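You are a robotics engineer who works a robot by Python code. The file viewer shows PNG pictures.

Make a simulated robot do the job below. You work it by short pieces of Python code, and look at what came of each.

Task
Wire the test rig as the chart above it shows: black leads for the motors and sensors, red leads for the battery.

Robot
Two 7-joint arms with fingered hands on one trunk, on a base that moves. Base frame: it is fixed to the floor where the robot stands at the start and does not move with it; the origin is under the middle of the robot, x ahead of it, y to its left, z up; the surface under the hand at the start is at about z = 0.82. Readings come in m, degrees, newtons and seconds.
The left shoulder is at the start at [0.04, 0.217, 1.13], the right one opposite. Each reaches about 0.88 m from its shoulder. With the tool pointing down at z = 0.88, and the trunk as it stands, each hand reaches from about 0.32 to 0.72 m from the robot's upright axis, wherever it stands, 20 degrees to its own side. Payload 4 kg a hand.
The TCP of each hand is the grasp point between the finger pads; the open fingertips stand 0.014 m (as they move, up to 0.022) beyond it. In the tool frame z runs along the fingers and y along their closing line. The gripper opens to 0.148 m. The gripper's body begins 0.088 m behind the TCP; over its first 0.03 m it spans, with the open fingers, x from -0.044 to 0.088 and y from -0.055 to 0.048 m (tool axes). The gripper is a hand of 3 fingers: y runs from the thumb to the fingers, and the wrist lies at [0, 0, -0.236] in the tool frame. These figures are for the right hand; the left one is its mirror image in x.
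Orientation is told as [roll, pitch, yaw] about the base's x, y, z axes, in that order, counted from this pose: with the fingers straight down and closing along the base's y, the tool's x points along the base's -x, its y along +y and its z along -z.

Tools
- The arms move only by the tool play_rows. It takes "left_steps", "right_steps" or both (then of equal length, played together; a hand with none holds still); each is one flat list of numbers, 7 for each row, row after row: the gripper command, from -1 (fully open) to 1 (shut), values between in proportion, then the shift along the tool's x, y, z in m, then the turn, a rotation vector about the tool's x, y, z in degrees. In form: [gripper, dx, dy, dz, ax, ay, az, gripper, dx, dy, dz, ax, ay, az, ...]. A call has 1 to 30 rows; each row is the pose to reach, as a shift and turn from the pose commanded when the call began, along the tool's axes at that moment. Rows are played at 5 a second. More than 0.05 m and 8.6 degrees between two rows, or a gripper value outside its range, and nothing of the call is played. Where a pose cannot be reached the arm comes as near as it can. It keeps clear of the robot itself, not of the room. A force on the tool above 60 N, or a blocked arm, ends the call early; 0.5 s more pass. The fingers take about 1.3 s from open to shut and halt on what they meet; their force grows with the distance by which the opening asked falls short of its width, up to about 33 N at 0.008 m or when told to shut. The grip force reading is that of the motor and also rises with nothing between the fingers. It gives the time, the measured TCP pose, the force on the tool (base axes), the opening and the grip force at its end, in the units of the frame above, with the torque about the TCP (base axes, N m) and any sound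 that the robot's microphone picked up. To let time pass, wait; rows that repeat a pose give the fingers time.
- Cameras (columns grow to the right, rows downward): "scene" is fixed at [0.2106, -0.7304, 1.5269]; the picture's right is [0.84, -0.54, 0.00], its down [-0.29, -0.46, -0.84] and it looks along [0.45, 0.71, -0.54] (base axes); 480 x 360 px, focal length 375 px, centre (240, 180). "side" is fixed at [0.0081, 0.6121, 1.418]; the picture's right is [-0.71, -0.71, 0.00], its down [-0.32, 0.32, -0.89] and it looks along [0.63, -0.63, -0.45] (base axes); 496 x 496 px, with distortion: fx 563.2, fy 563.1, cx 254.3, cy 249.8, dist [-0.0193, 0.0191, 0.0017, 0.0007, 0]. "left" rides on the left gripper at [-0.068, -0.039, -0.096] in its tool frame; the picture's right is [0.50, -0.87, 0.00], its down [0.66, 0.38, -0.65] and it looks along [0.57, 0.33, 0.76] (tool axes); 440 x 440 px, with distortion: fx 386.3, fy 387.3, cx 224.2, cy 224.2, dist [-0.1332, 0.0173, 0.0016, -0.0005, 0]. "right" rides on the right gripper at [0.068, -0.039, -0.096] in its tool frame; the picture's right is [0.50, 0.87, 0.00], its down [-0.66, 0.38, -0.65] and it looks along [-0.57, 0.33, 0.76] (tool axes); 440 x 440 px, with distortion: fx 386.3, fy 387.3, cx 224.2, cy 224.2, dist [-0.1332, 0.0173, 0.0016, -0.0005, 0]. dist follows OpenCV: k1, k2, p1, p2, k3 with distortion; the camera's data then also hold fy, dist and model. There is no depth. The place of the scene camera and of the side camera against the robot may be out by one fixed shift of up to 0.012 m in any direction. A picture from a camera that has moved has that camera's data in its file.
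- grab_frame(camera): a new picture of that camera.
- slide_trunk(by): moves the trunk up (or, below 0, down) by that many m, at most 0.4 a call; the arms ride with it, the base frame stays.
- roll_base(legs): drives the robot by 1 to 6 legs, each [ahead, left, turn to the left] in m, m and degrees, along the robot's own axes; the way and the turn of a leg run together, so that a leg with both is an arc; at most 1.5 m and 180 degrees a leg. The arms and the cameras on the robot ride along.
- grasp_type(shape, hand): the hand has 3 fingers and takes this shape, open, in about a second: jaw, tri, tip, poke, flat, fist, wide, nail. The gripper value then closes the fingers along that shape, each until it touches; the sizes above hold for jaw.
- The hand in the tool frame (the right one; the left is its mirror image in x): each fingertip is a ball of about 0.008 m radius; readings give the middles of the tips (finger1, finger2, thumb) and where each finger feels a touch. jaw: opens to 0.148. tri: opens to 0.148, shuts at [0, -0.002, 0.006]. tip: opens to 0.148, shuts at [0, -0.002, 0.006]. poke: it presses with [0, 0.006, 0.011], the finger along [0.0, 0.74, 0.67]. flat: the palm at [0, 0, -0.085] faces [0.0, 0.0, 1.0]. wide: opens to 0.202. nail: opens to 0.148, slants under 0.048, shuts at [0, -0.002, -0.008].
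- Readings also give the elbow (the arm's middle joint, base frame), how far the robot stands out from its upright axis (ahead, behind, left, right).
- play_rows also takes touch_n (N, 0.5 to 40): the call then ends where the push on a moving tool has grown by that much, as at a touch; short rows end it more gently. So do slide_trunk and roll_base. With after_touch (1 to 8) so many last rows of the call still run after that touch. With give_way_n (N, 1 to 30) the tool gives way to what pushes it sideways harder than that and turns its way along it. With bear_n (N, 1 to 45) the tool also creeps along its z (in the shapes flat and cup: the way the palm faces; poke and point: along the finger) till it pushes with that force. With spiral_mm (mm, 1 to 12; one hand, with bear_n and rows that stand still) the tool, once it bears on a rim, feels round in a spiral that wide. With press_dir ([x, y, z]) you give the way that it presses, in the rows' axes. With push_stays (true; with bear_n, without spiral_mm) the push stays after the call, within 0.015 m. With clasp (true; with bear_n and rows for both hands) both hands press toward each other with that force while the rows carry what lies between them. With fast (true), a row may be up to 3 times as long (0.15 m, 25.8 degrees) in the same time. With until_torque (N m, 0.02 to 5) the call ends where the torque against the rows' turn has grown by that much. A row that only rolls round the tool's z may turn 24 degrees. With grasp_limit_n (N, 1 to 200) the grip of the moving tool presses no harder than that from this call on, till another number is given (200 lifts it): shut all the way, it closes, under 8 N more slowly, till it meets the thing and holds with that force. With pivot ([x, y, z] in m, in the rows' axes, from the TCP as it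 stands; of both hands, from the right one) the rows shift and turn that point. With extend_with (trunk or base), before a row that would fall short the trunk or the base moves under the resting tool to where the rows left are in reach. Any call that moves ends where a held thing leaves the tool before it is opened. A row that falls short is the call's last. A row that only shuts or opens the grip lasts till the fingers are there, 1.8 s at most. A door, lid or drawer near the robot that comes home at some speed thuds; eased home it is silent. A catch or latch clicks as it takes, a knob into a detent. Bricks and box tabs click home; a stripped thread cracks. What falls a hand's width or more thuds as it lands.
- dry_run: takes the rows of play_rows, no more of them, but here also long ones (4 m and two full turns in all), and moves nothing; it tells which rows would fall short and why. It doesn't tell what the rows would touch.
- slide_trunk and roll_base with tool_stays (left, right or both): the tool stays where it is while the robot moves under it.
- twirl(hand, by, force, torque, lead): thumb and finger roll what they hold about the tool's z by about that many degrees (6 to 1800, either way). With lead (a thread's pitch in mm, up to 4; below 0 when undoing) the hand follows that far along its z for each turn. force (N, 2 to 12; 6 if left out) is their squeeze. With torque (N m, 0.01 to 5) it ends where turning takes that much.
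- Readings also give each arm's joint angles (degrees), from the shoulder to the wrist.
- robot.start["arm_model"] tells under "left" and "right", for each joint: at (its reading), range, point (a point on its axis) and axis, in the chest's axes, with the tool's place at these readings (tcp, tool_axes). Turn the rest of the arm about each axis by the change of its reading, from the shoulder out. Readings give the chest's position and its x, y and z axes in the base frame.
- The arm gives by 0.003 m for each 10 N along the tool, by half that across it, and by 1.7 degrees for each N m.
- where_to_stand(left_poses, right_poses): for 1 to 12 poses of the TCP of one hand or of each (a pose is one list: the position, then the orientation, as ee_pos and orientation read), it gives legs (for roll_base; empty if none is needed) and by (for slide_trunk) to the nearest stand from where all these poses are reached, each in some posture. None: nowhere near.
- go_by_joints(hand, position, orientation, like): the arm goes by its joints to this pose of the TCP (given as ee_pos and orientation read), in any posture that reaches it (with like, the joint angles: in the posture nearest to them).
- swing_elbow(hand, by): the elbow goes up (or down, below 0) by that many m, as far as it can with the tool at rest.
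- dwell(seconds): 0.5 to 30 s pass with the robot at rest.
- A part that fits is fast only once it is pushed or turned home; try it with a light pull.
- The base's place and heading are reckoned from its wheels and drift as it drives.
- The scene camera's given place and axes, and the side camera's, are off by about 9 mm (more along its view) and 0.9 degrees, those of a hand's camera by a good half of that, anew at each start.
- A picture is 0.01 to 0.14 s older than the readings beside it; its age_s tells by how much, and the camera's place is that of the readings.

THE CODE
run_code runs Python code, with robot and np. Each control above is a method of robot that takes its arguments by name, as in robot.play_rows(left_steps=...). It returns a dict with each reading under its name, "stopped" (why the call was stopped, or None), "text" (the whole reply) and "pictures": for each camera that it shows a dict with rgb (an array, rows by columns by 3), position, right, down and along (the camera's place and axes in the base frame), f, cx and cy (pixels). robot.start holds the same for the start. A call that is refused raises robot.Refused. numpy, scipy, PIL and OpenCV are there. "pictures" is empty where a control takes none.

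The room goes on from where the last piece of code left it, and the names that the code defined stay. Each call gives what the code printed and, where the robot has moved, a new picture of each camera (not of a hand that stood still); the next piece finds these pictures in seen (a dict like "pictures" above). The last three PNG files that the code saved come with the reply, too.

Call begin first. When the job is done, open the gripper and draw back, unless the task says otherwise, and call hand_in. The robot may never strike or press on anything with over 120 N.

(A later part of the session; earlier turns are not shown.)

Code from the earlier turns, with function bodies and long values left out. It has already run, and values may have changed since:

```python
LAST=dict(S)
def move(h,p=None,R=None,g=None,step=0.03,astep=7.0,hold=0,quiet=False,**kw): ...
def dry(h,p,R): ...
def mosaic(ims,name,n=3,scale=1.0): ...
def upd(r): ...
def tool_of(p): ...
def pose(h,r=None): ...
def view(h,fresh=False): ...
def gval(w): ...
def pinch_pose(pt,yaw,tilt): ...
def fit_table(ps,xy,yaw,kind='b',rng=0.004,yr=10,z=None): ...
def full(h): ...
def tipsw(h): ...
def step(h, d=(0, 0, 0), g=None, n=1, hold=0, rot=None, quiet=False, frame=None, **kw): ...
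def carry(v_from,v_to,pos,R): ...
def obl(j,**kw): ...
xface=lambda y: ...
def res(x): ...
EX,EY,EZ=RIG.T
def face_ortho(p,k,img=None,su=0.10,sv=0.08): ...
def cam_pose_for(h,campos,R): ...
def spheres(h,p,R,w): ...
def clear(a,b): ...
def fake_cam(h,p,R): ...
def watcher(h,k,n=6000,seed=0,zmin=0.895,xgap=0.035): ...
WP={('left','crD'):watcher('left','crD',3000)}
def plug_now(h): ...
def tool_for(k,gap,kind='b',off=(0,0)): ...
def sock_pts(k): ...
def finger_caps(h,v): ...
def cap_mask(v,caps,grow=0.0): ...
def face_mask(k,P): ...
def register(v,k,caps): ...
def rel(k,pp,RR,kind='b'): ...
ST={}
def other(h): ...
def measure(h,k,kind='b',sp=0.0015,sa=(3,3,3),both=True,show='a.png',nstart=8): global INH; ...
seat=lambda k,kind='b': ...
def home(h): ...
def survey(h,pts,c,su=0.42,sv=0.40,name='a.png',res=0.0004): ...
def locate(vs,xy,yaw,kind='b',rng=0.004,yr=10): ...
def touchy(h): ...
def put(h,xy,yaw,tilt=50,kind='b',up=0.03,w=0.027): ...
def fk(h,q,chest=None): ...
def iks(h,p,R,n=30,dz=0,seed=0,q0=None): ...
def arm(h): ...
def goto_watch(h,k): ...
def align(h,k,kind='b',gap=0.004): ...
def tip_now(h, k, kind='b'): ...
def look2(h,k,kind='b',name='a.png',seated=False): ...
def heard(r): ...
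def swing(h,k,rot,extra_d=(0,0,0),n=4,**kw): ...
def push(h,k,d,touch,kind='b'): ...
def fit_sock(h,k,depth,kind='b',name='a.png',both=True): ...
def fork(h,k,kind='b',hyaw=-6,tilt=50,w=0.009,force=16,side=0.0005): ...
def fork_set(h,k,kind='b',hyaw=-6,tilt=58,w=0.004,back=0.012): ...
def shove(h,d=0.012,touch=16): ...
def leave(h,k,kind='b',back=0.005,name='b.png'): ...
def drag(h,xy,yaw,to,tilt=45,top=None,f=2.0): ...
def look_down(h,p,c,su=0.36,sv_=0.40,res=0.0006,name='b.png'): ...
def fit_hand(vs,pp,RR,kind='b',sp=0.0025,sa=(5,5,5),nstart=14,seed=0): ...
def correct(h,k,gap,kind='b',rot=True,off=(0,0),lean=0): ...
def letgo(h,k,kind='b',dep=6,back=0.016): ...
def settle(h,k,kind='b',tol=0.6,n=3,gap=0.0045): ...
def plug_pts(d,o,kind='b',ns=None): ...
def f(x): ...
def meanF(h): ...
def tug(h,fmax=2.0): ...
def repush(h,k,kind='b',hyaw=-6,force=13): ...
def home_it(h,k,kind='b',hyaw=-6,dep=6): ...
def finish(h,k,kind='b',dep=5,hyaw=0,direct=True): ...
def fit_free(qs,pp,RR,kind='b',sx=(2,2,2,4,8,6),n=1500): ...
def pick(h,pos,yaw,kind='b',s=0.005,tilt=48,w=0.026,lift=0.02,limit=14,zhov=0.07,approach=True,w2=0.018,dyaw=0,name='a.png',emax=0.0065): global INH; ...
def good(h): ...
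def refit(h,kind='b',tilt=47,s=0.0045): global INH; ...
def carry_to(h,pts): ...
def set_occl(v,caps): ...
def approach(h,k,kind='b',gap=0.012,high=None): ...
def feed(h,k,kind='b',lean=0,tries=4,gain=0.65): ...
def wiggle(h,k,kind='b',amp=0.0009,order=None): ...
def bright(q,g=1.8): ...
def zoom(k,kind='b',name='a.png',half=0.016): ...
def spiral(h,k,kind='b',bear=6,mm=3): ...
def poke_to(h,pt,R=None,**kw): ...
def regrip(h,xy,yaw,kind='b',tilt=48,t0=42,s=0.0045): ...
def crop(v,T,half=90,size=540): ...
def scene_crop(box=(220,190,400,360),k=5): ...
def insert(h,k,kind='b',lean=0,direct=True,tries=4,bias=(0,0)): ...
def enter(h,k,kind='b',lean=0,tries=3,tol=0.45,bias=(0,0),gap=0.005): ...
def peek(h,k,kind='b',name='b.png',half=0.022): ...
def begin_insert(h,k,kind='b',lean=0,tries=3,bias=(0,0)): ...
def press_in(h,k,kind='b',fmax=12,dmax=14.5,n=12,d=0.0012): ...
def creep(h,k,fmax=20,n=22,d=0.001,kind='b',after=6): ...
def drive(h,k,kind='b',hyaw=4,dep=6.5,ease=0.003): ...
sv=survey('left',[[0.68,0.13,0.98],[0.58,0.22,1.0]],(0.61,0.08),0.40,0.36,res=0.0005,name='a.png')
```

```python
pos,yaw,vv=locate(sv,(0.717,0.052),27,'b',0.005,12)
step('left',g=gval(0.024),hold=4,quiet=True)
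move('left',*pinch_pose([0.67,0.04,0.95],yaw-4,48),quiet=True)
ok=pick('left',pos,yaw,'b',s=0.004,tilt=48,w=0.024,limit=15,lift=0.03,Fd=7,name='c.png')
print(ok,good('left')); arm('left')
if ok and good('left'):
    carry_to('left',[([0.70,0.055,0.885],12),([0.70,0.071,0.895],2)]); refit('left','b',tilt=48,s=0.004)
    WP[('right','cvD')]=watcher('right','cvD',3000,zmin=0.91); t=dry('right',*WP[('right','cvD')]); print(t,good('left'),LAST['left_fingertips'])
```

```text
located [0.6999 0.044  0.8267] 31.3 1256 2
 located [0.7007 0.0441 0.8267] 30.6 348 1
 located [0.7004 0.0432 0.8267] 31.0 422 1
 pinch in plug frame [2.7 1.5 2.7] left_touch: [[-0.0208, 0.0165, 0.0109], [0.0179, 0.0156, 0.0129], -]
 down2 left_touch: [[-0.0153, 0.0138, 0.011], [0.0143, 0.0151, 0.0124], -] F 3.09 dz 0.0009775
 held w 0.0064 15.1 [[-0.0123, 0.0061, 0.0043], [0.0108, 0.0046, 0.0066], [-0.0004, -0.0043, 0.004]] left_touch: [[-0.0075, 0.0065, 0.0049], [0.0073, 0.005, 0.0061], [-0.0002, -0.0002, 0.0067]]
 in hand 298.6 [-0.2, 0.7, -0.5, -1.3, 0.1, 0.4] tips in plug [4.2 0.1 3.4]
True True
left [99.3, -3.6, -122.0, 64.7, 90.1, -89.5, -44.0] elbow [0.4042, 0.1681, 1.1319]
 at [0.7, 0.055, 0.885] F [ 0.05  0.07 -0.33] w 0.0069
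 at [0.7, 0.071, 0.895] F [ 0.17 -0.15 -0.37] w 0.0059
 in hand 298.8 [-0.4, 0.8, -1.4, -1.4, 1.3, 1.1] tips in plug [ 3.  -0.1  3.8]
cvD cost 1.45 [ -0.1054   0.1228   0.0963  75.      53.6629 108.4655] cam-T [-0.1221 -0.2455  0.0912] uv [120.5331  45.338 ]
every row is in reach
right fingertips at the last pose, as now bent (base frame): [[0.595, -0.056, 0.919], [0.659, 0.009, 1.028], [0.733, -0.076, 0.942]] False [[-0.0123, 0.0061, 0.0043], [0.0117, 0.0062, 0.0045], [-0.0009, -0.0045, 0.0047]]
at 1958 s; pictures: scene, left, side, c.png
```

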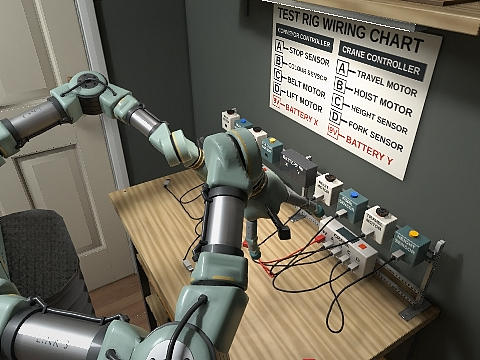

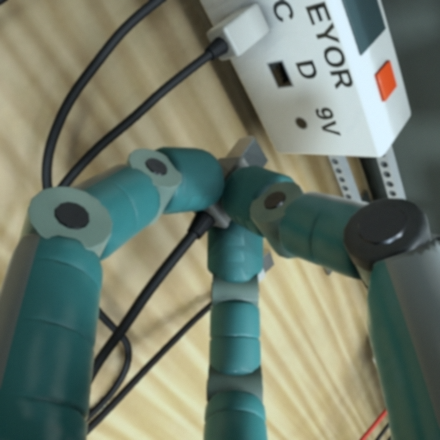

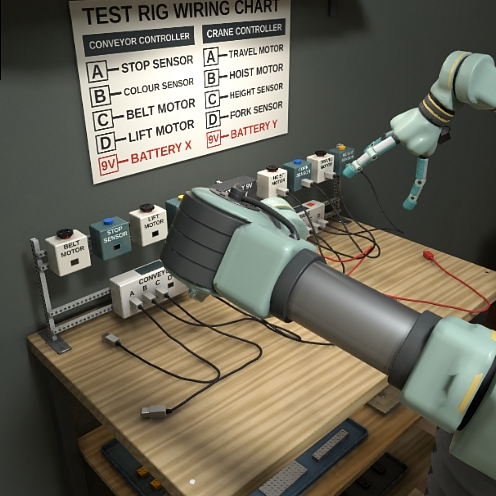

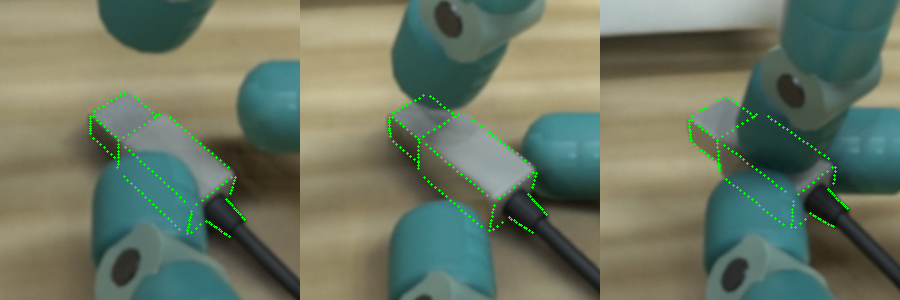

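```python
def good(h):
    T=LAST[h+'_fingertips']; return ((T[0][1]+T[1][1])/2-T[2][1])>0.0085
move('right',[0.60,-0.19,1.06],quiet=True)
dep=begin_insert('left','cvD','b',lean=2,tries=1); print(dep,touchy('left'))
```

```text
ncc [0.94, 0.84] sh [[-0.5, 0.7, -1.0], [-0.4, 0.1, -0.3]] fit [(456.2, [0.2, 0.3, -0.1, -0.2, -2.5, 2.3]), (456.2, [0.2, 0.3, -0.1, -0.2, -2.5, 2.3])]
 tip [-14.37   0.01   1.15] ang [-0.1 -2.9  1.9] tips in plug [2.9 0.6 5. ]
 ncc [0.86, 0.8] sh [[0.1, 0.3, -0.1], [-0.3, 0.0, -0.4]] fit [(450.5, [0.2, -0.1, -0.0, -0.6, 0.1, -0.2]), (450.5, [0.2, -0.1, -0.0, -0.6, 0.1, -0.2])]
 tip [-4.93 -0.46  0.55] ang [-0.8  0.3 -0.1] tips in plug [2.7 0.5 5. ]
 ncc [0.87, 0.77] sh [[-0.8, 1.1, -1.4], [-0.3, 0.0, -0.4]] fit [(436.3, [-0.0, 0.2, 0.3, -0.6, -0.1, 0.1]), (436.3, [-0.0, 0.2, 0.3, -0.6, -0.2, 0.1])]
 tip [-4.01 -0.26 -0.44] ang [-1.2  0.2  2. ] tips in plug [2.8 0.3 4.8]
 entry 0 [ 3.  -0.2  1.3] stopped 0.0058 [-2.0, 0.4, 0.4] []
2.9587559249803097 left_touch: [[-0.0073, 0.0056, 0.0052], [0.0075, 0.0057, 0.005], [0.0005, -0.0003, 0.0085]]
at 1971 s; pictures: scene, right, left, side, a.png, b.png
```

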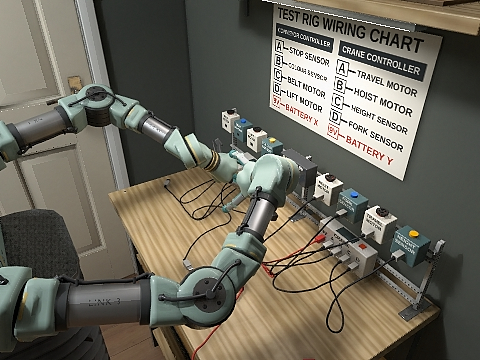

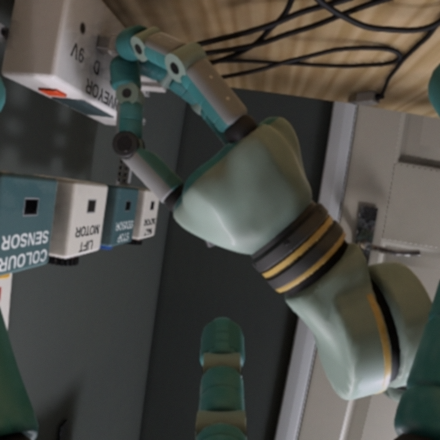

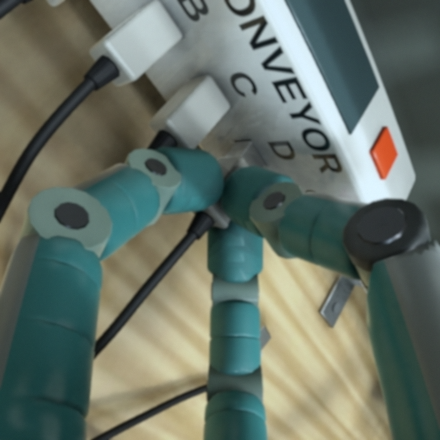

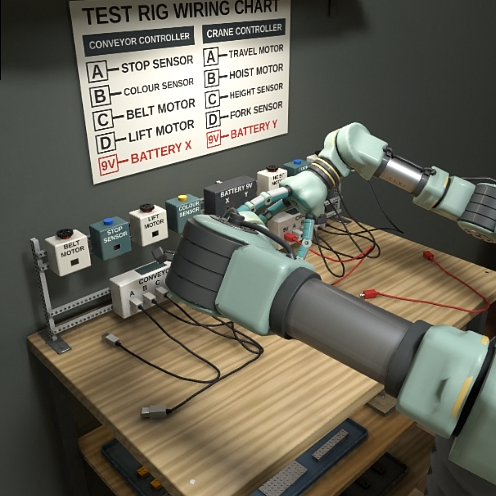

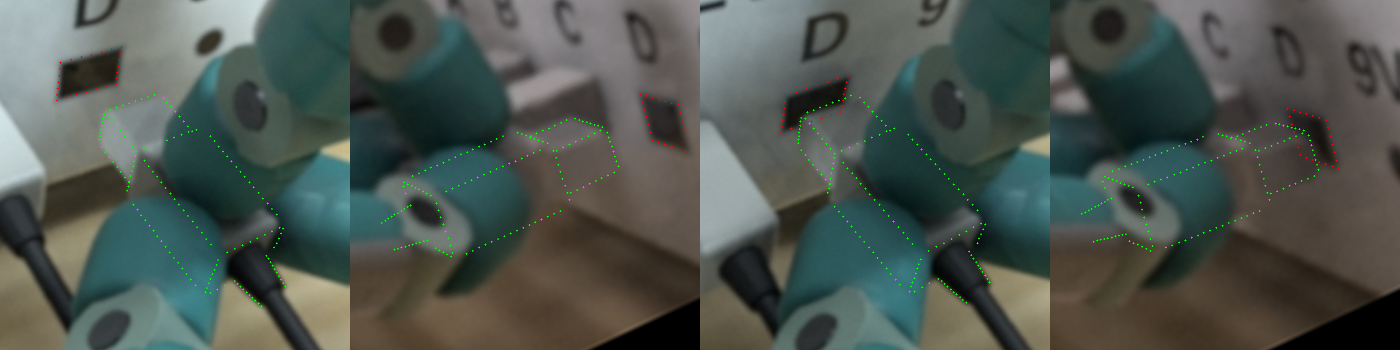

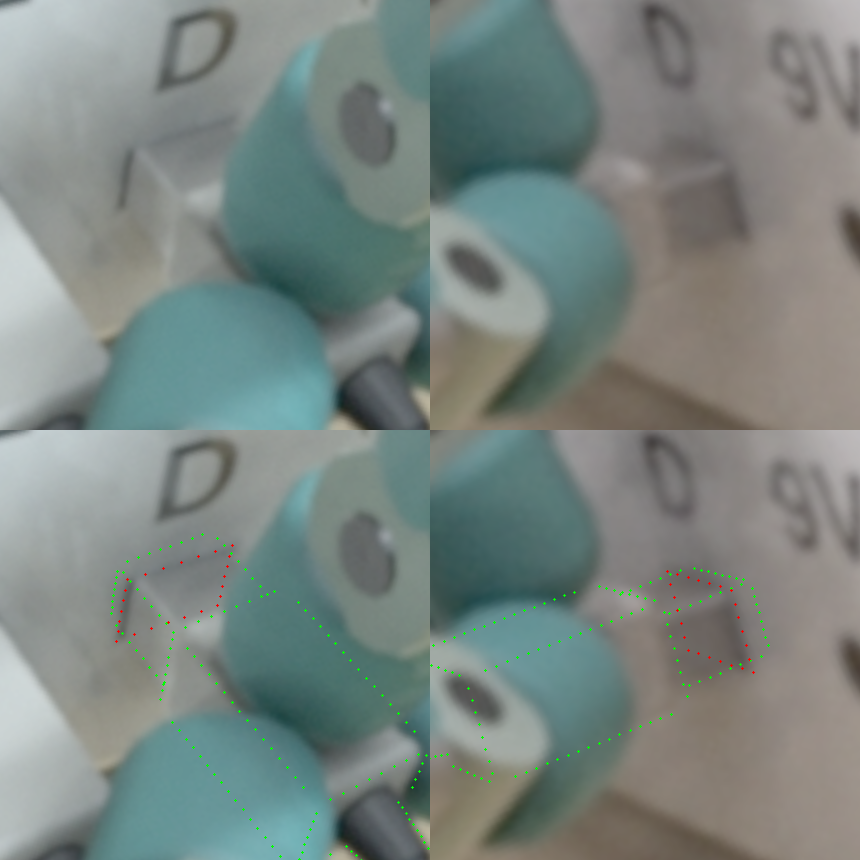

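```python
sn,dep=press_in('left','cvD',fmax=7.5,dmax=13.5,n=10); peek('left','cvD')
```

```text
F [-3.3  0.4  0.7] tip [ 3.2 -0.3  1.4] 0.0058 left_touch: [[-0.0069, 0.0057, 0.0044], [0.0073, 0.0058, 0.0043], [0.0001, 0.0014, 0.0065]] []
  F [-2.9  0.5  0.8] tip [6.1 0.3 0.9] 0.0058 left_touch: [[-0.0073, 0.0065, 0.0052], [0.0071, 0.0058, 0.0054], [-0.0005, 0.0012, 0.0063]] []
  F [-3.6  0.9  0.8] tip [6.3 0.1 0.9] 0.0058 left_touch: [[-0.0074, 0.0066, 0.0051], [0.0072, 0.006, 0.0048], [0.0005, 0.0015, 0.007]] []
  F [-5.4  0.2  0.8] tip [ 5.6 -0.1 -0.1] 0.0062 left_touch: [[-0.008, 0.0066, 0.0049], [0.0071, 0.0057, 0.0052], [0.0001, 0.0018, 0.0066]] []
  F [-6.8 -0.4  0.8] tip [ 6.7 -0.4  1.3] 0.0062 left_touch: [[-0.0092, 0.0063, 0.005], [0.0072, 0.0049, 0.0052], [0.0002, 0.0023, 0.0061]] []
  F [-8.1  0.4  1.1] tip [ 7.1 -0.6  1.4] 0.0062 left_touch: [[-0.0091, 0.0052, 0.0045], [0.0068, 0.0047, 0.0047], [0.0004, 0.0018, 0.0059]] []
at 1978 s; pictures: scene, left, side, b.png
```

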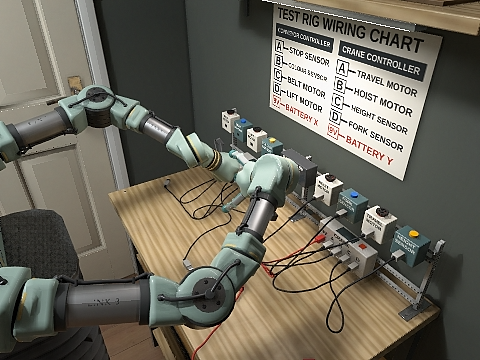

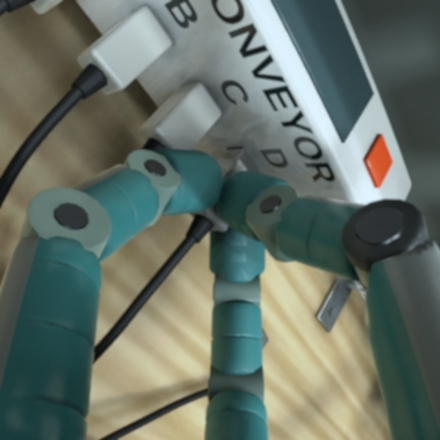

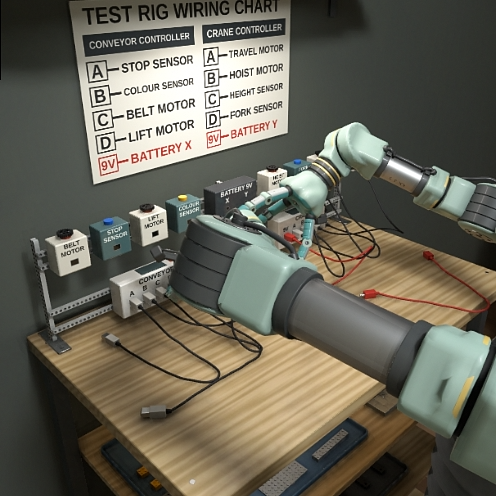

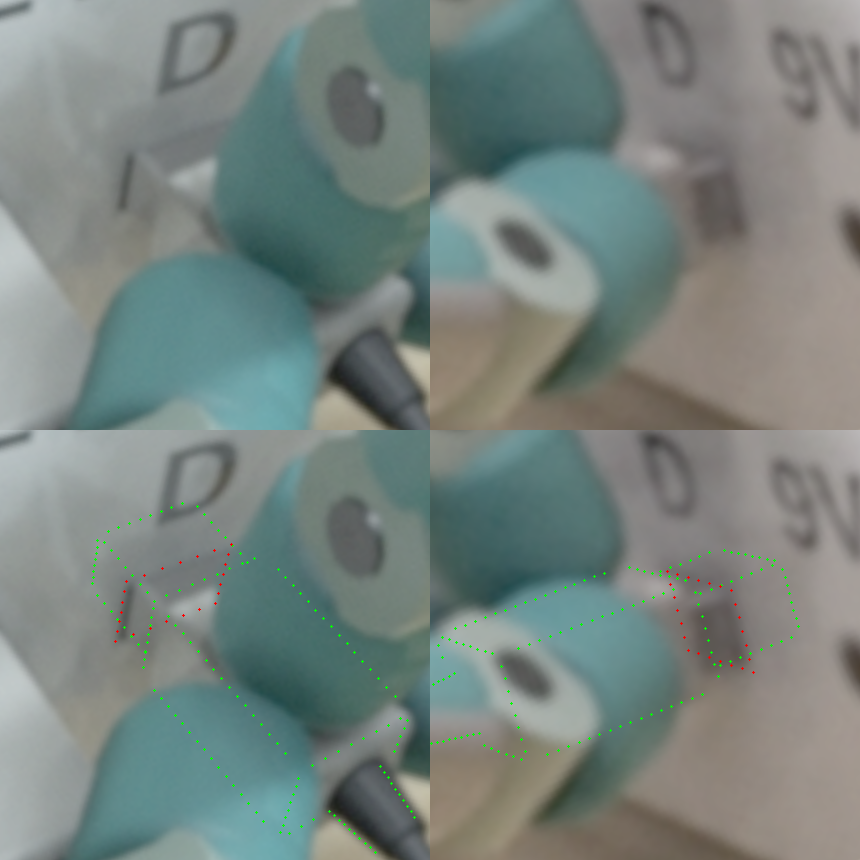

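```python
print(drive('left','cvD',dep=6,ease=0.0025))
```

```text
let go [-0.4, 0.3, -0.5] None
 in socket: depth 5.8 pitch 0.9 yaw 2.0 roll 2.2 ncc [0.89, 0.63]
 fork set [-2.1, 0.4, 0.0] 4.9 [[-0.0079, 0.003, 0.0039], [0.0074, 0.0034, 0.0046], [0.0003, -0.0047, 0.0043]] left_touch: [[-0.0035, 0.0008, 0.0079], [0.002, 0.002, 0.0084], [-0.0019, -0.0002, 0.0073]]
  stop: stopped in row 5 (left hand): the held thing left the tool; the commanded pose is now the measured one
  F [-1.2 -0.   0.1] moved [0.5 0.4 0.1] None []
  F [-0.7 -0.  -0.1] moved [ 0.3  0.  -0.1] left_touch: [-, [0.0028, 0.004, 0.0098], -] []
  F [-1.8  0.2 -0.2] moved [0.9 0.5 1.9] left_touch: [[-0.0027, 0.0038, 0.0099], [0.0031, 0.0059, 0.0098], -] []
  F [-1.7 -0.   0. ] moved [1.  0.5 1.5] left_touch: [[-0.0025, 0.0042, 0.0091], [0.0033, 0.005, 0.0089], -] []
  F [-2.6  0.   0. ] moved [3.  1.3 1.1] left_touch: [[-0.0025, 0.0056, 0.0093], [0.0018, 0.0061, 0.0087], -] []
  F [-2.3 -0.3 -0.1] moved [3.5 2.5 1.7] left_touch: [[-0.0031, 0.0062, 0.0077], [0.0033, 0.0065, 0.0091], -] []
  F [-2.2 -0.   0.4] moved [ 5.   1.8 -0.3] left_touch: [[-0.0035, 0.0056, 0.0084], [0.0041, 0.0062, 0.0115], -] []
  F [-4.5 -0.5  0.4] moved [5.2 0.4 0.3] left_touch: [[-0.0031, 0.0065, 0.0077], [0.0055, 0.0057, 0.0134], -] []
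  F [-6.5  0.5  1.1] moved [5.7 0.1 0.1] left_touch: [[-0.0051, 0.0058, 0.0106], [0.0061, 0.0063, 0.0132], -] []
  F [-7.6  0.3  0.5] moved [6.4 0.3 0.9] left_touch: [[-0.0054, 0.0056, 0.0131], [0.006, 0.0049, 0.0133], -] []
  F [-7.9  0.3 -0.2] moved [6.6 0.4 0.7] left_touch: [[-0.0062, 0.006, 0.0128], [0.007, 0.0045, 0.0133], -] []
  F [-8.6 -0.5  0.4] moved [ 5.9 -0.6  1.7] left_touch: [[-0.0058, 0.0055, 0.0128], [0.006, 0.0058, 0.0142], -] []
  F [-10.8  -0.3   0.8] moved [ 6.2 -0.5  1.2] left_touch: [[-0.0068, 0.0054, 0.0142], [0.0059, 0.0048, 0.0128], -] []
  F [-13.7   1.3   1.8] moved [ 6.7 -0.6  0.8] left_touch: [[-0.0073, 0.0056, 0.014], [0.006, 0.0045, 0.0131], -] []
  F [-14.1   0.9   1.3] moved [ 7.1 -0.4  0.1] left_touch: [[-0.0069, 0.0057, 0.0138], [0.0061, 0.006, 0.0143], -] []
  F [-17.8   0.4   1.8] moved [ 7.2 -0.2 -0.2] left_touch: [[-0.0063, 0.0063, 0.0153], [0.0069, 0.0059, 0.015], -] []
  F [-19.5   0.5   1.2] moved [ 8.  -0.7  0.5] left_touch: [[-0.0071, 0.0078, 0.0146], [0.0055, 0.0056, 0.0146], -] []
  >> heard: snap
  F [-13.4   1.2   0.4] moved [12.3  0.6  1.8] left_touch: [[-0.0064, 0.0056, 0.0143], [0.0059, 0.0048, 0.0142], -] ['heard: snap']
 eased [2.3, 1.4, 0.4]
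 left [0.6, 0.4, 0.1] None
 in socket: depth 10.8 pitch -0.5 yaw 1.1 roll 2.9 ncc [0.86, 0.63]
True
at 2016 s; pictures: scene, left, side, a.png, b.png
```

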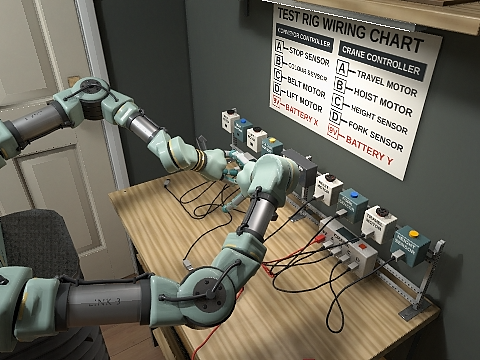

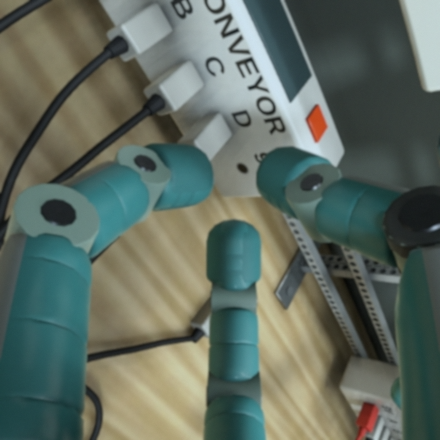

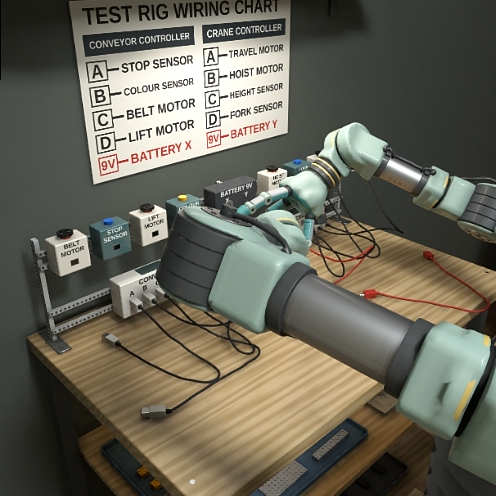

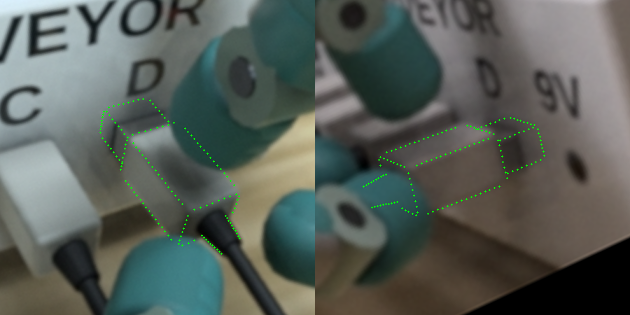

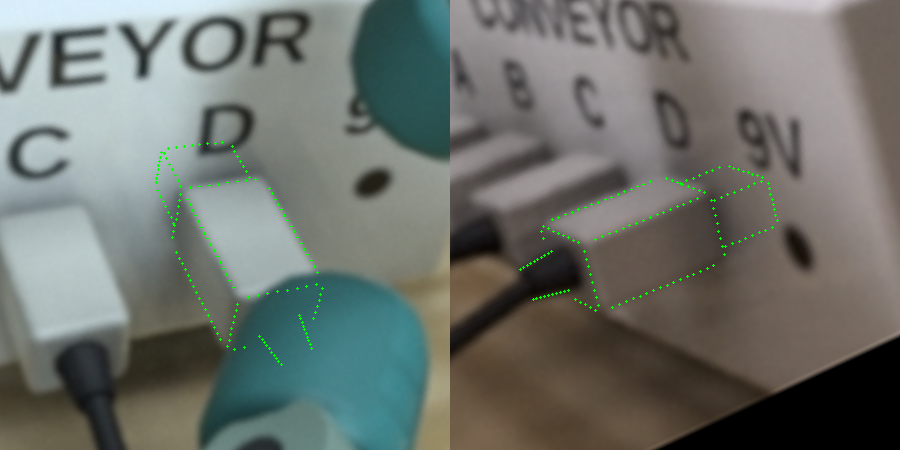

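```python
step('left',-EX*0.02+EZ*0.04,n=5,quiet=True)
move('right',[0.60,-0.19,1.06],quiet=True)
svr=survey('right',[[0.50,-0.33,1.03],[0.50,-0.52,1.0]],(0.55,-0.3),0.5,0.36,res=0.0006,name='b.png'); home('right')
sv=survey('left',[[0.68,0.10,1.0],[0.52,0.05,1.0],[0.57,0.33,0.99],[0.70,0.32,0.98]],(0.61,0.07),0.52,0.40,res=0.0005,name='a.png'); arm('left')
```

```text
left [107.3, 28.5, -106.1, 45.2, 131.7, -96.8, -135.3] elbow [0.3629, 0.3643, 1.1772]
at 2036 s; pictures: scene, right, left, side, b.png, a.png
```

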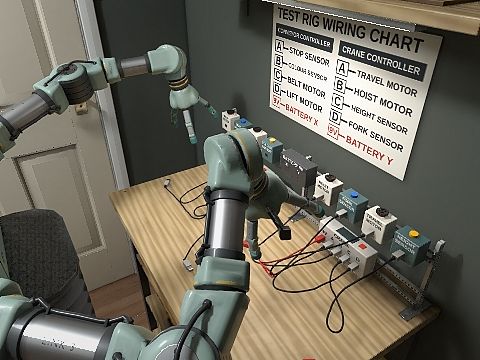

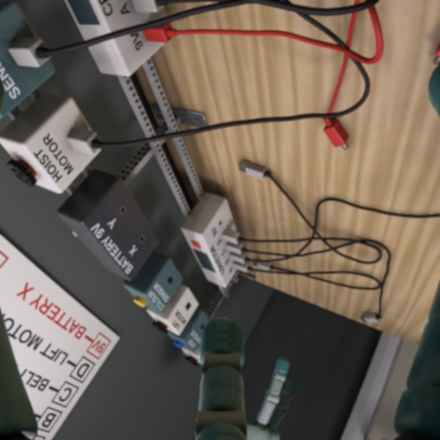

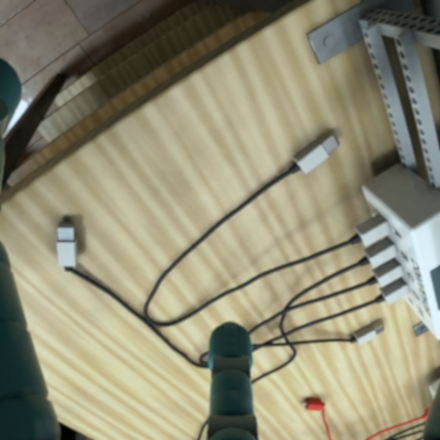

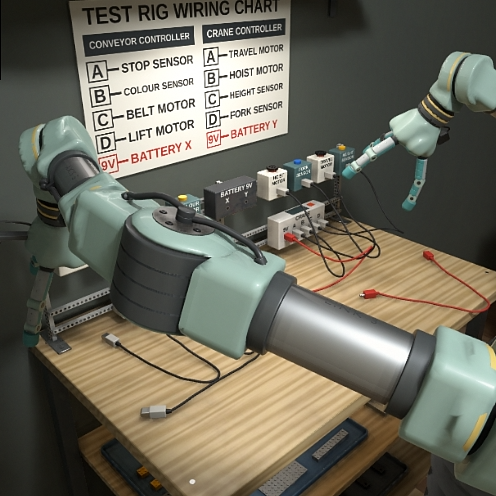

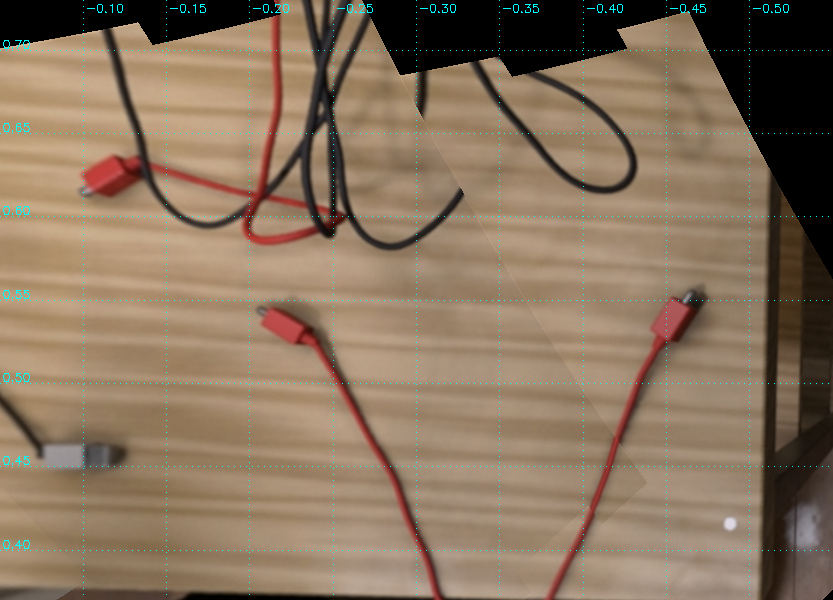

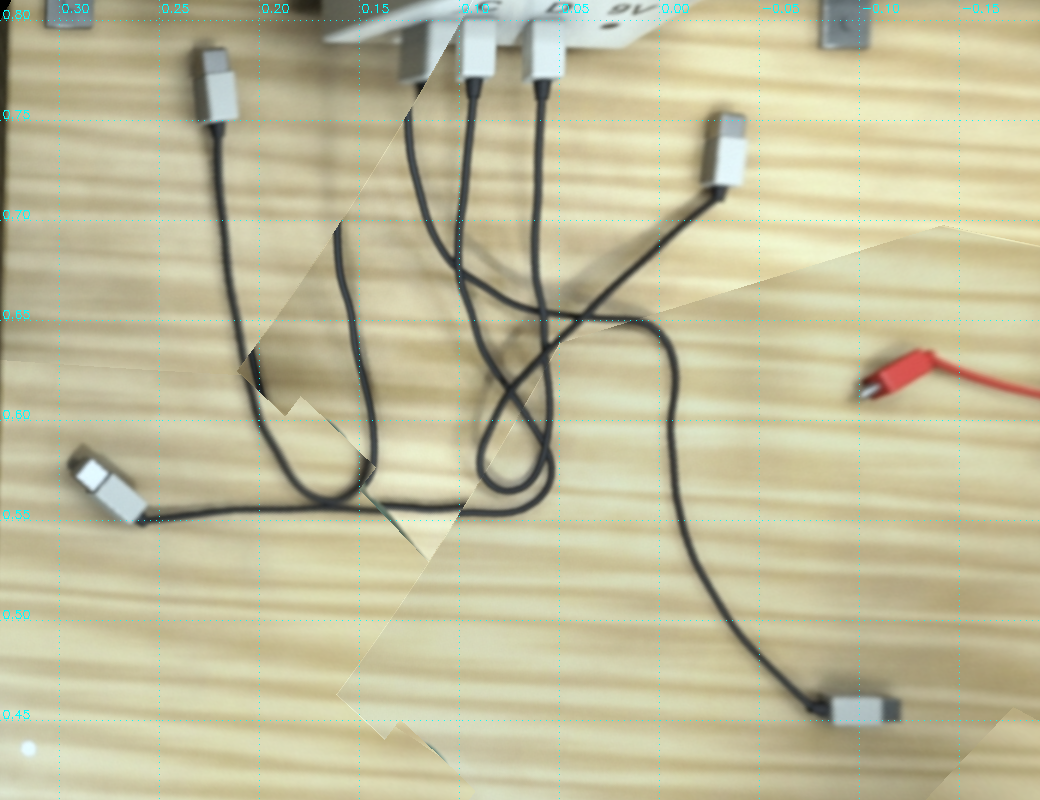

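```python
home('left')
svr=survey('right',[[0.52,-0.54,0.96]],(0.53,-0.45),0.14,0.14,res=0.0003,name='a.png')
pos,yaw,vv=locate(svr,(0.540,-0.456),-35,'r',0.006,15)
step('right',g=gval(0.024),hold=4,quiet=True)
ok=pick('right',pos,yaw,'r',s=0.005,tilt=47,w=0.024,limit=15,lift=0.03,Fd=7,name='c.png')
print(ok,good('right')); arm('right')
```

```text
located [ 0.5262 -0.4496  0.8267] -31.0 657 1
 located [ 0.5264 -0.4499  0.8267] -34.0 300 1
 located [ 0.527  -0.449   0.8267] -33.9 500 1
 pinch in plug frame [4.6 0.4 2.4] right_touch: [[0.0181, 0.0162, 0.0113], [-0.0175, 0.0149, 0.0127], -]
 down2 right_touch: [[0.0137, 0.0137, 0.0117], [-0.0137, 0.0126, 0.012], -] F 3.23 dz 0.0009425
 held w 0.0072 15.5 [[0.012, 0.0059, 0.0058], [-0.0116, 0.0056, 0.0056], [-0.0007, -0.0053, 0.0033]] right_touch: [[0.0065, 0.0066, 0.0051], [-0.0072, 0.0061, 0.0053], [-0.0009, -0.0003, 0.0073]]
 in hand 349.2 [1.1, 0.7, -1.1, 0.6, 1.6, 1.8] tips in plug [ 3.8 -0.1  3. ]
True True
right [50.2, 67.7, -52.4, 121.2, 65.1, -106.4, -68.1] elbow [0.174, -0.542, 1.0023]
at 2063 s; pictures: scene, right, left, side, a.png, c.png
```

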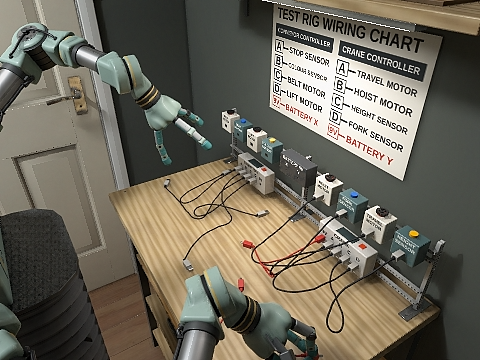

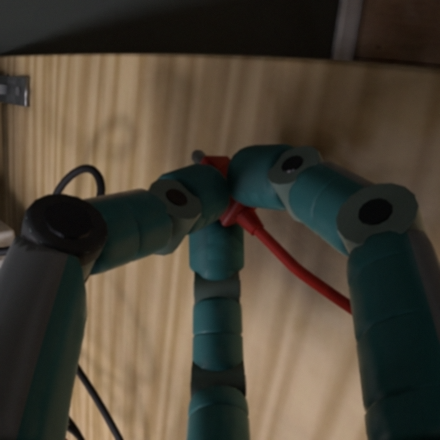

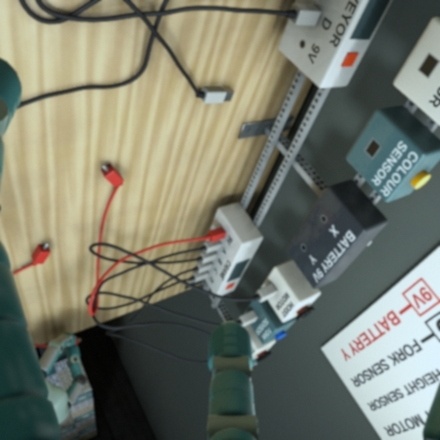

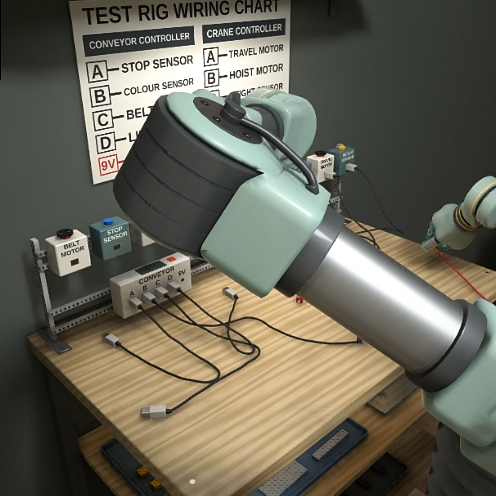

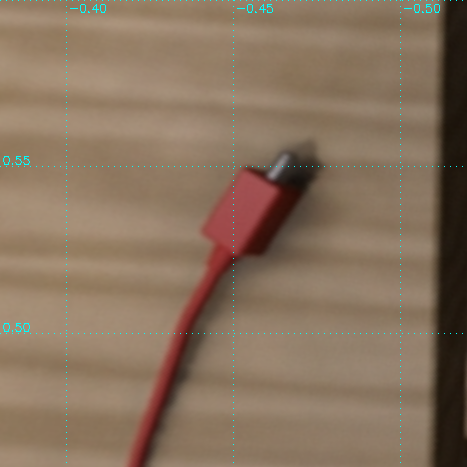

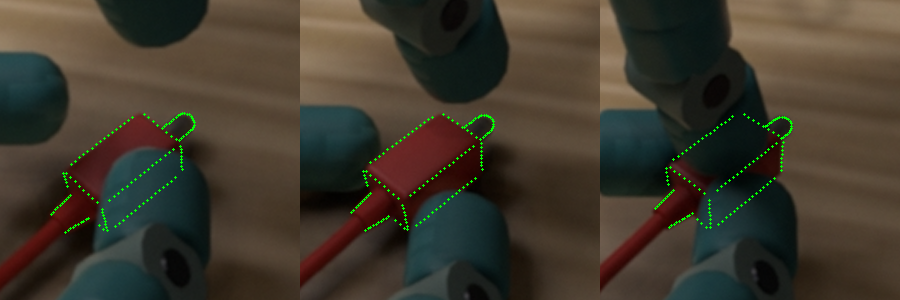

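```python
move('left',[0.58,0.25,1.06],quiet=True)
for pt,yw in [([0.52,-0.38,0.97],-15),([0.52,-0.23,1.04],5),([0.55,-0.08,0.98],15),([0.59,-0.05,0.88],20)]:
    ok=carry_to('right',[(pt,yw)]); arm('right')
    if not ok or LAST['right_elbow'][2]<0.93: break
else:
    put('right',(0.595,-0.05),20,tilt=47,up=0.04,w=0.025)
    move('right',[0.56,-0.10,1.02],quiet=True); home('right')
    sv=survey('left',[[0.58,0.04,0.98],[0.50,-0.05,1.0]],(0.56,-0.10),0.40,0.40,res=0.0005,name='a.png'); arm('left')
```

```text
at [0.52, -0.38, 0.97] F [ 0.02  0.09 -0.19] w 0.0074
right [65.4, 67.8, -48.1, 130.2, 86.7, -114.0, -77.2] elbow [0.1933, -0.5477, 1.0434]
 at [0.52, -0.23, 1.04] F [-0.41 -0.03  0.13] w 0.0074
right [83.2, 51.4, -52.0, 132.0, 105.4, -123.8, -74.2] elbow [0.2883, -0.4874, 1.0788]
 at [0.55, -0.08, 0.98] F [ 0.09  0.04 -0.13] w 0.0074
right [76.7, 29.5, -59.9, 125.3, 88.8, -123.0, -73.7] elbow [0.3622, -0.3752, 1.0289]
 at [0.59, -0.05, 0.88] F [-0.05  0.31 -0.35] w 0.0074
right [61.0, 26.1, -58.8, 116.1, 66.0, -105.1, -96.5] elbow [0.3445, -0.3574, 0.9363]
 put [-1.2554 -0.752   1.0257] right_touch: [[0.0067, 0.0046, 0.0048], [-0.007, 0.0051, 0.006], [0.0002, -0.0011, 0.0076]]
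left [124.9, 3.5, -110.4, 91.1, 135.1, -84.7, -74.8] elbow [0.347, 0.2119, 1.287]
at 2110 s; pictures: scene, right, left, side, a.png
```

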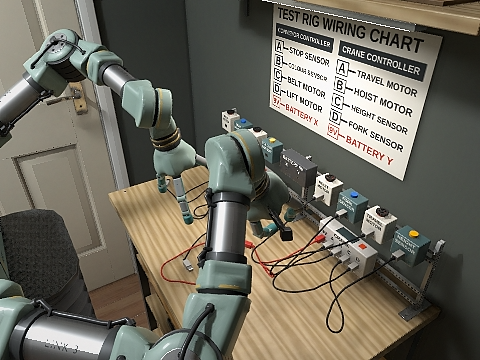

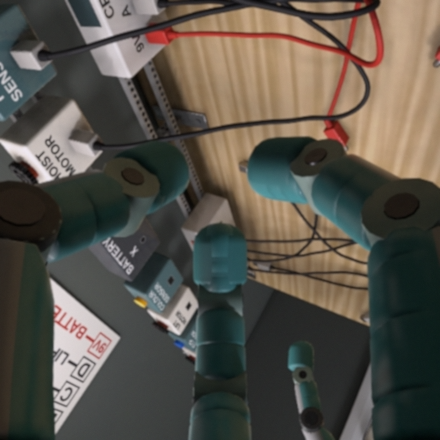

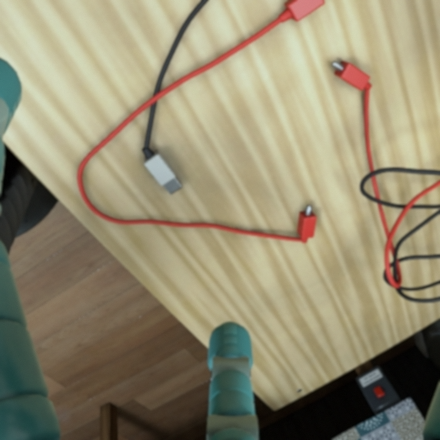

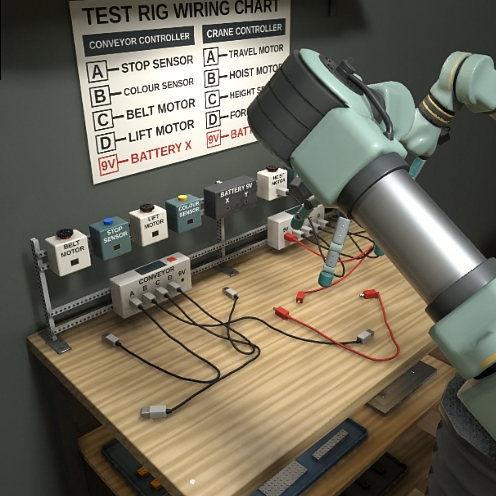

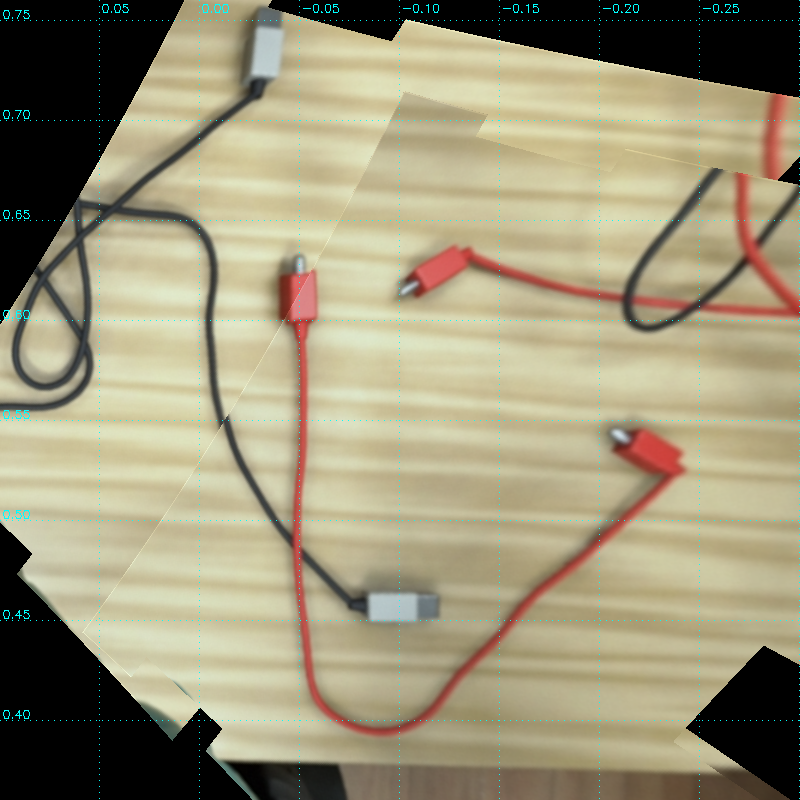

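```python
step('right',g=-1,hold=1,quiet=True)
pos,yaw,vv=locate(sv,(0.616,-0.05),2,'r',0.006,12)
step('left',g=gval(0.024),hold=4,quiet=True)
ok=pick('left',pos,yaw,'r',s=0.004,tilt=48,w=0.024,limit=15,lift=0.03,Fd=7,name='c.png')
print(ok,good('left')); arm('left')
if ok and good('left'):
    carry_to('left',[([0.56,-0.05,1.0],0),([0.58,-0.02,1.10],0),([0.68,0.03,1.04],2),([0.70,0.043,0.90],2)]); refit('left','r',tilt=48,s=0.004); arm('left')
    WP[('right','cv9')]=watcher('right','cv9',3000,zmin=0.925); t=dry('right',*WP[('right','cv9')]); print(t,good('left'),LAST['left_fingertips'])
```

```text
located [ 0.5991 -0.0492  0.8267] 1.6 696 1
 located [ 0.5977 -0.0518  0.8267] 0.9 326 1
 located [ 0.5995 -0.0501  0.8267] -0.1 538 1
 pinch in plug frame [2.8 0.7 2.5] left_touch: [[-0.0174, 0.0158, 0.0121], [0.0176, 0.0156, 0.0117], -]
 down2 left_touch: [[-0.0148, 0.0139, 0.0113], [0.0151, 0.0145, 0.0116], -] F 3.73 dz 0.0008175
 held w 0.0088 14.8 [[-0.0124, 0.0063, 0.0055], [0.012, 0.006, 0.0052], [0.0001, -0.0049, 0.0031]] left_touch: [[-0.0066, 0.0051, 0.0045], [0.007, 0.0054, 0.0041], [0.0005, 0.0003, 0.0073]]
 in hand 338.9 [0.1, -0.0, -1.1, -0.7, 1.7, 0.6] tips in plug [3.3 0.4 2.8]
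True True
left [109.2, -3.1, -126.1, 97.6, 75.3, -77.4, -38.7] elbow [0.3907, 0.1717, 1.1879]
 at [0.56, -0.05, 1.0] F [ 0.17  0.26 -0.35] w 0.0075
 at [0.58, -0.02, 1.1] F [ 0.05 -0.31 -0.07] w 0.0075
 at [0.68, 0.03, 1.04] F [-0.13  0.02 -0.05] w 0.0075
 at [0.7, 0.043, 0.9] F [ 0.    0.25 -0.11] w 0.0075
 in hand 324.9 [-0.7, 0.4, -2.2, 0.8, 4.0, 1.1] tips in plug [3.5 0.4 3. ]
left [106.9, 12.0, -119.7, 87.3, 73.8, -68.9, -65.5] elbow [0.3894, 0.2673, 1.1789]
cv9 cost 1.5 [ -0.0976   0.1171   0.1021  75.      54.3264 118.8888] cam-T [-0.1282 -0.237   0.0943] uv [129.4402  48.7983]
every row is in reach
right fingertips at the last pose, as now bent (base frame): [[0.596, -0.069, 0.935], [0.681, -0.017, 1.036], [0.733, -0.104, 0.937]] True [[-0.0124, 0.0063, 0.0055], [0.0119, 0.0063, 0.0045], [0.0001, -0.0052, 0.0045]]
at 2158 s; pictures: scene, right, left, side, c.png
```

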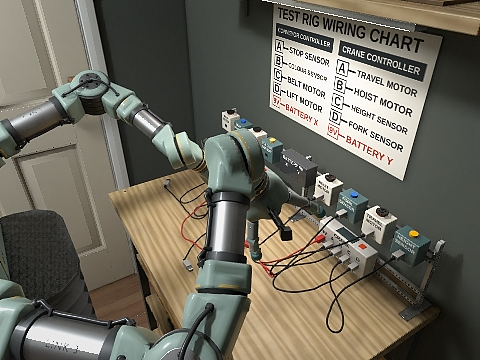

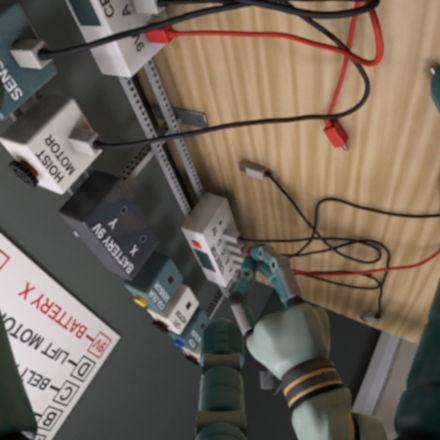

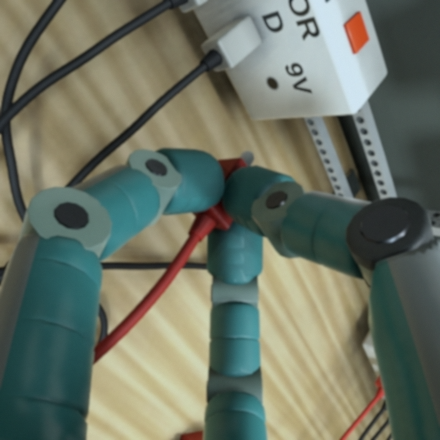

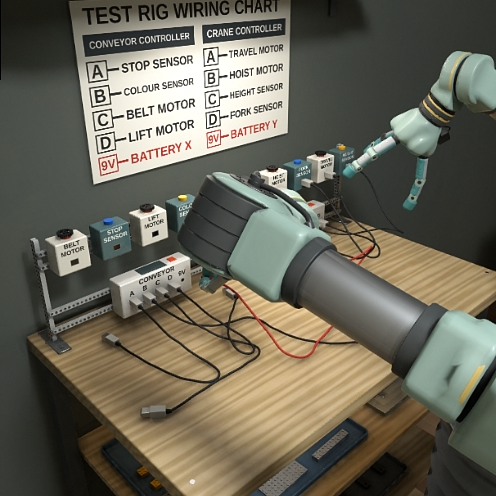

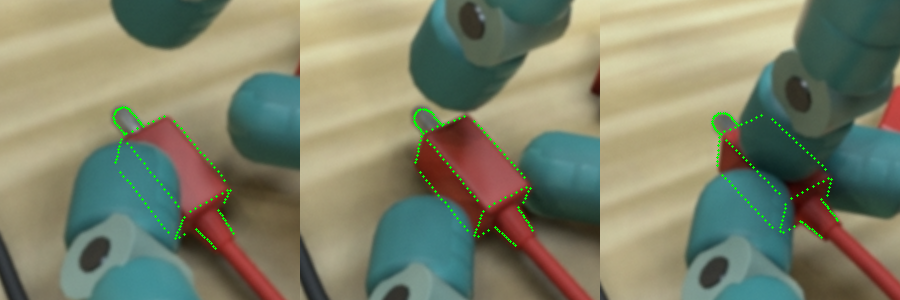

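```python
arm('right')
if LAST['right_elbow'][2]<1.12: upd(robot.swing_elbow(hand='right',by=float(1.15-LAST['right_elbow'][2]))); arm('right')
move('right',[0.60,-0.15,1.07],quiet=True)
dep=begin_insert('left','cv9','r',lean=2,tries=1); print(dep,touchy('left')); arm('right')
```

```text
right [86.2, 51.9, -52.5, 103.1, 115.6, -113.8, -56.4] elbow [0.2854, -0.4909, 1.0858]
right [104.5, 56.6, -80.1, 103.1, 114.6, -93.5, -63.9] elbow [0.2546, -0.5044, 1.148]
 ncc [0.92, 0.82] sh [[0.4, 0.3, 0.2], [-0.1, -0.0, -0.2]] fit [(465.1, [-0.8, 0.5, 0.7, -0.2, 0.1, 0.1]), (464.6, [-0.2, 0.5, 0.7, -5.0, -0.4, 0.2])]
 tip [-13.4   -2.01   1.1 ] ang [-0.2  0.3  0.1] tips in plug [ 4.3 -0.1  2.2]
 ncc [0.89, 0.76] sh [[0.1, 0.5, -0.3], [-0.0, -0.1, -0.2]] fit [(474.7, [0.2, -0.1, -0.2, 0.9, 0.7, -0.0]), (474.7, [0.2, -0.1, -0.2, 0.8, 0.7, 0.1])]
 tip [-5.33  0.08 -0.67] ang [0.7 1.  0.1] tips in plug [ 4.4 -0.7  3.3]
 ncc [0.88, 0.77] sh [[0.1, 1.2, -0.8], [-0.0, -0.1, -0.2]] fit [(470.2, [-0.0, 0.5, 0.1, 1.1, 0.4, -0.1]), (469.8, [0.0, 0.8, 0.0, 0.1, 0.5, 0.6])]
 tip [-4.46  0.44  0.07] ang [2.  0.9 2.1] tips in plug [ 4.4 -1.2  3. ]
 entry 0 [ 1.8 -1.   0.3] stopped 0.0001 [-0.2, 0.3, 0.8] []
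stopped in row 10 (left hand): the held thing left the tool; the commanded pose is now the measured one
-1 None
right [81.5, 29.2, -65.2, 65.1, 133.2, -76.6, -86.3] elbow [0.3692, -0.3724, 1.047]
at 2172 s; pictures: scene, right, left, side, a.png, b.png
```

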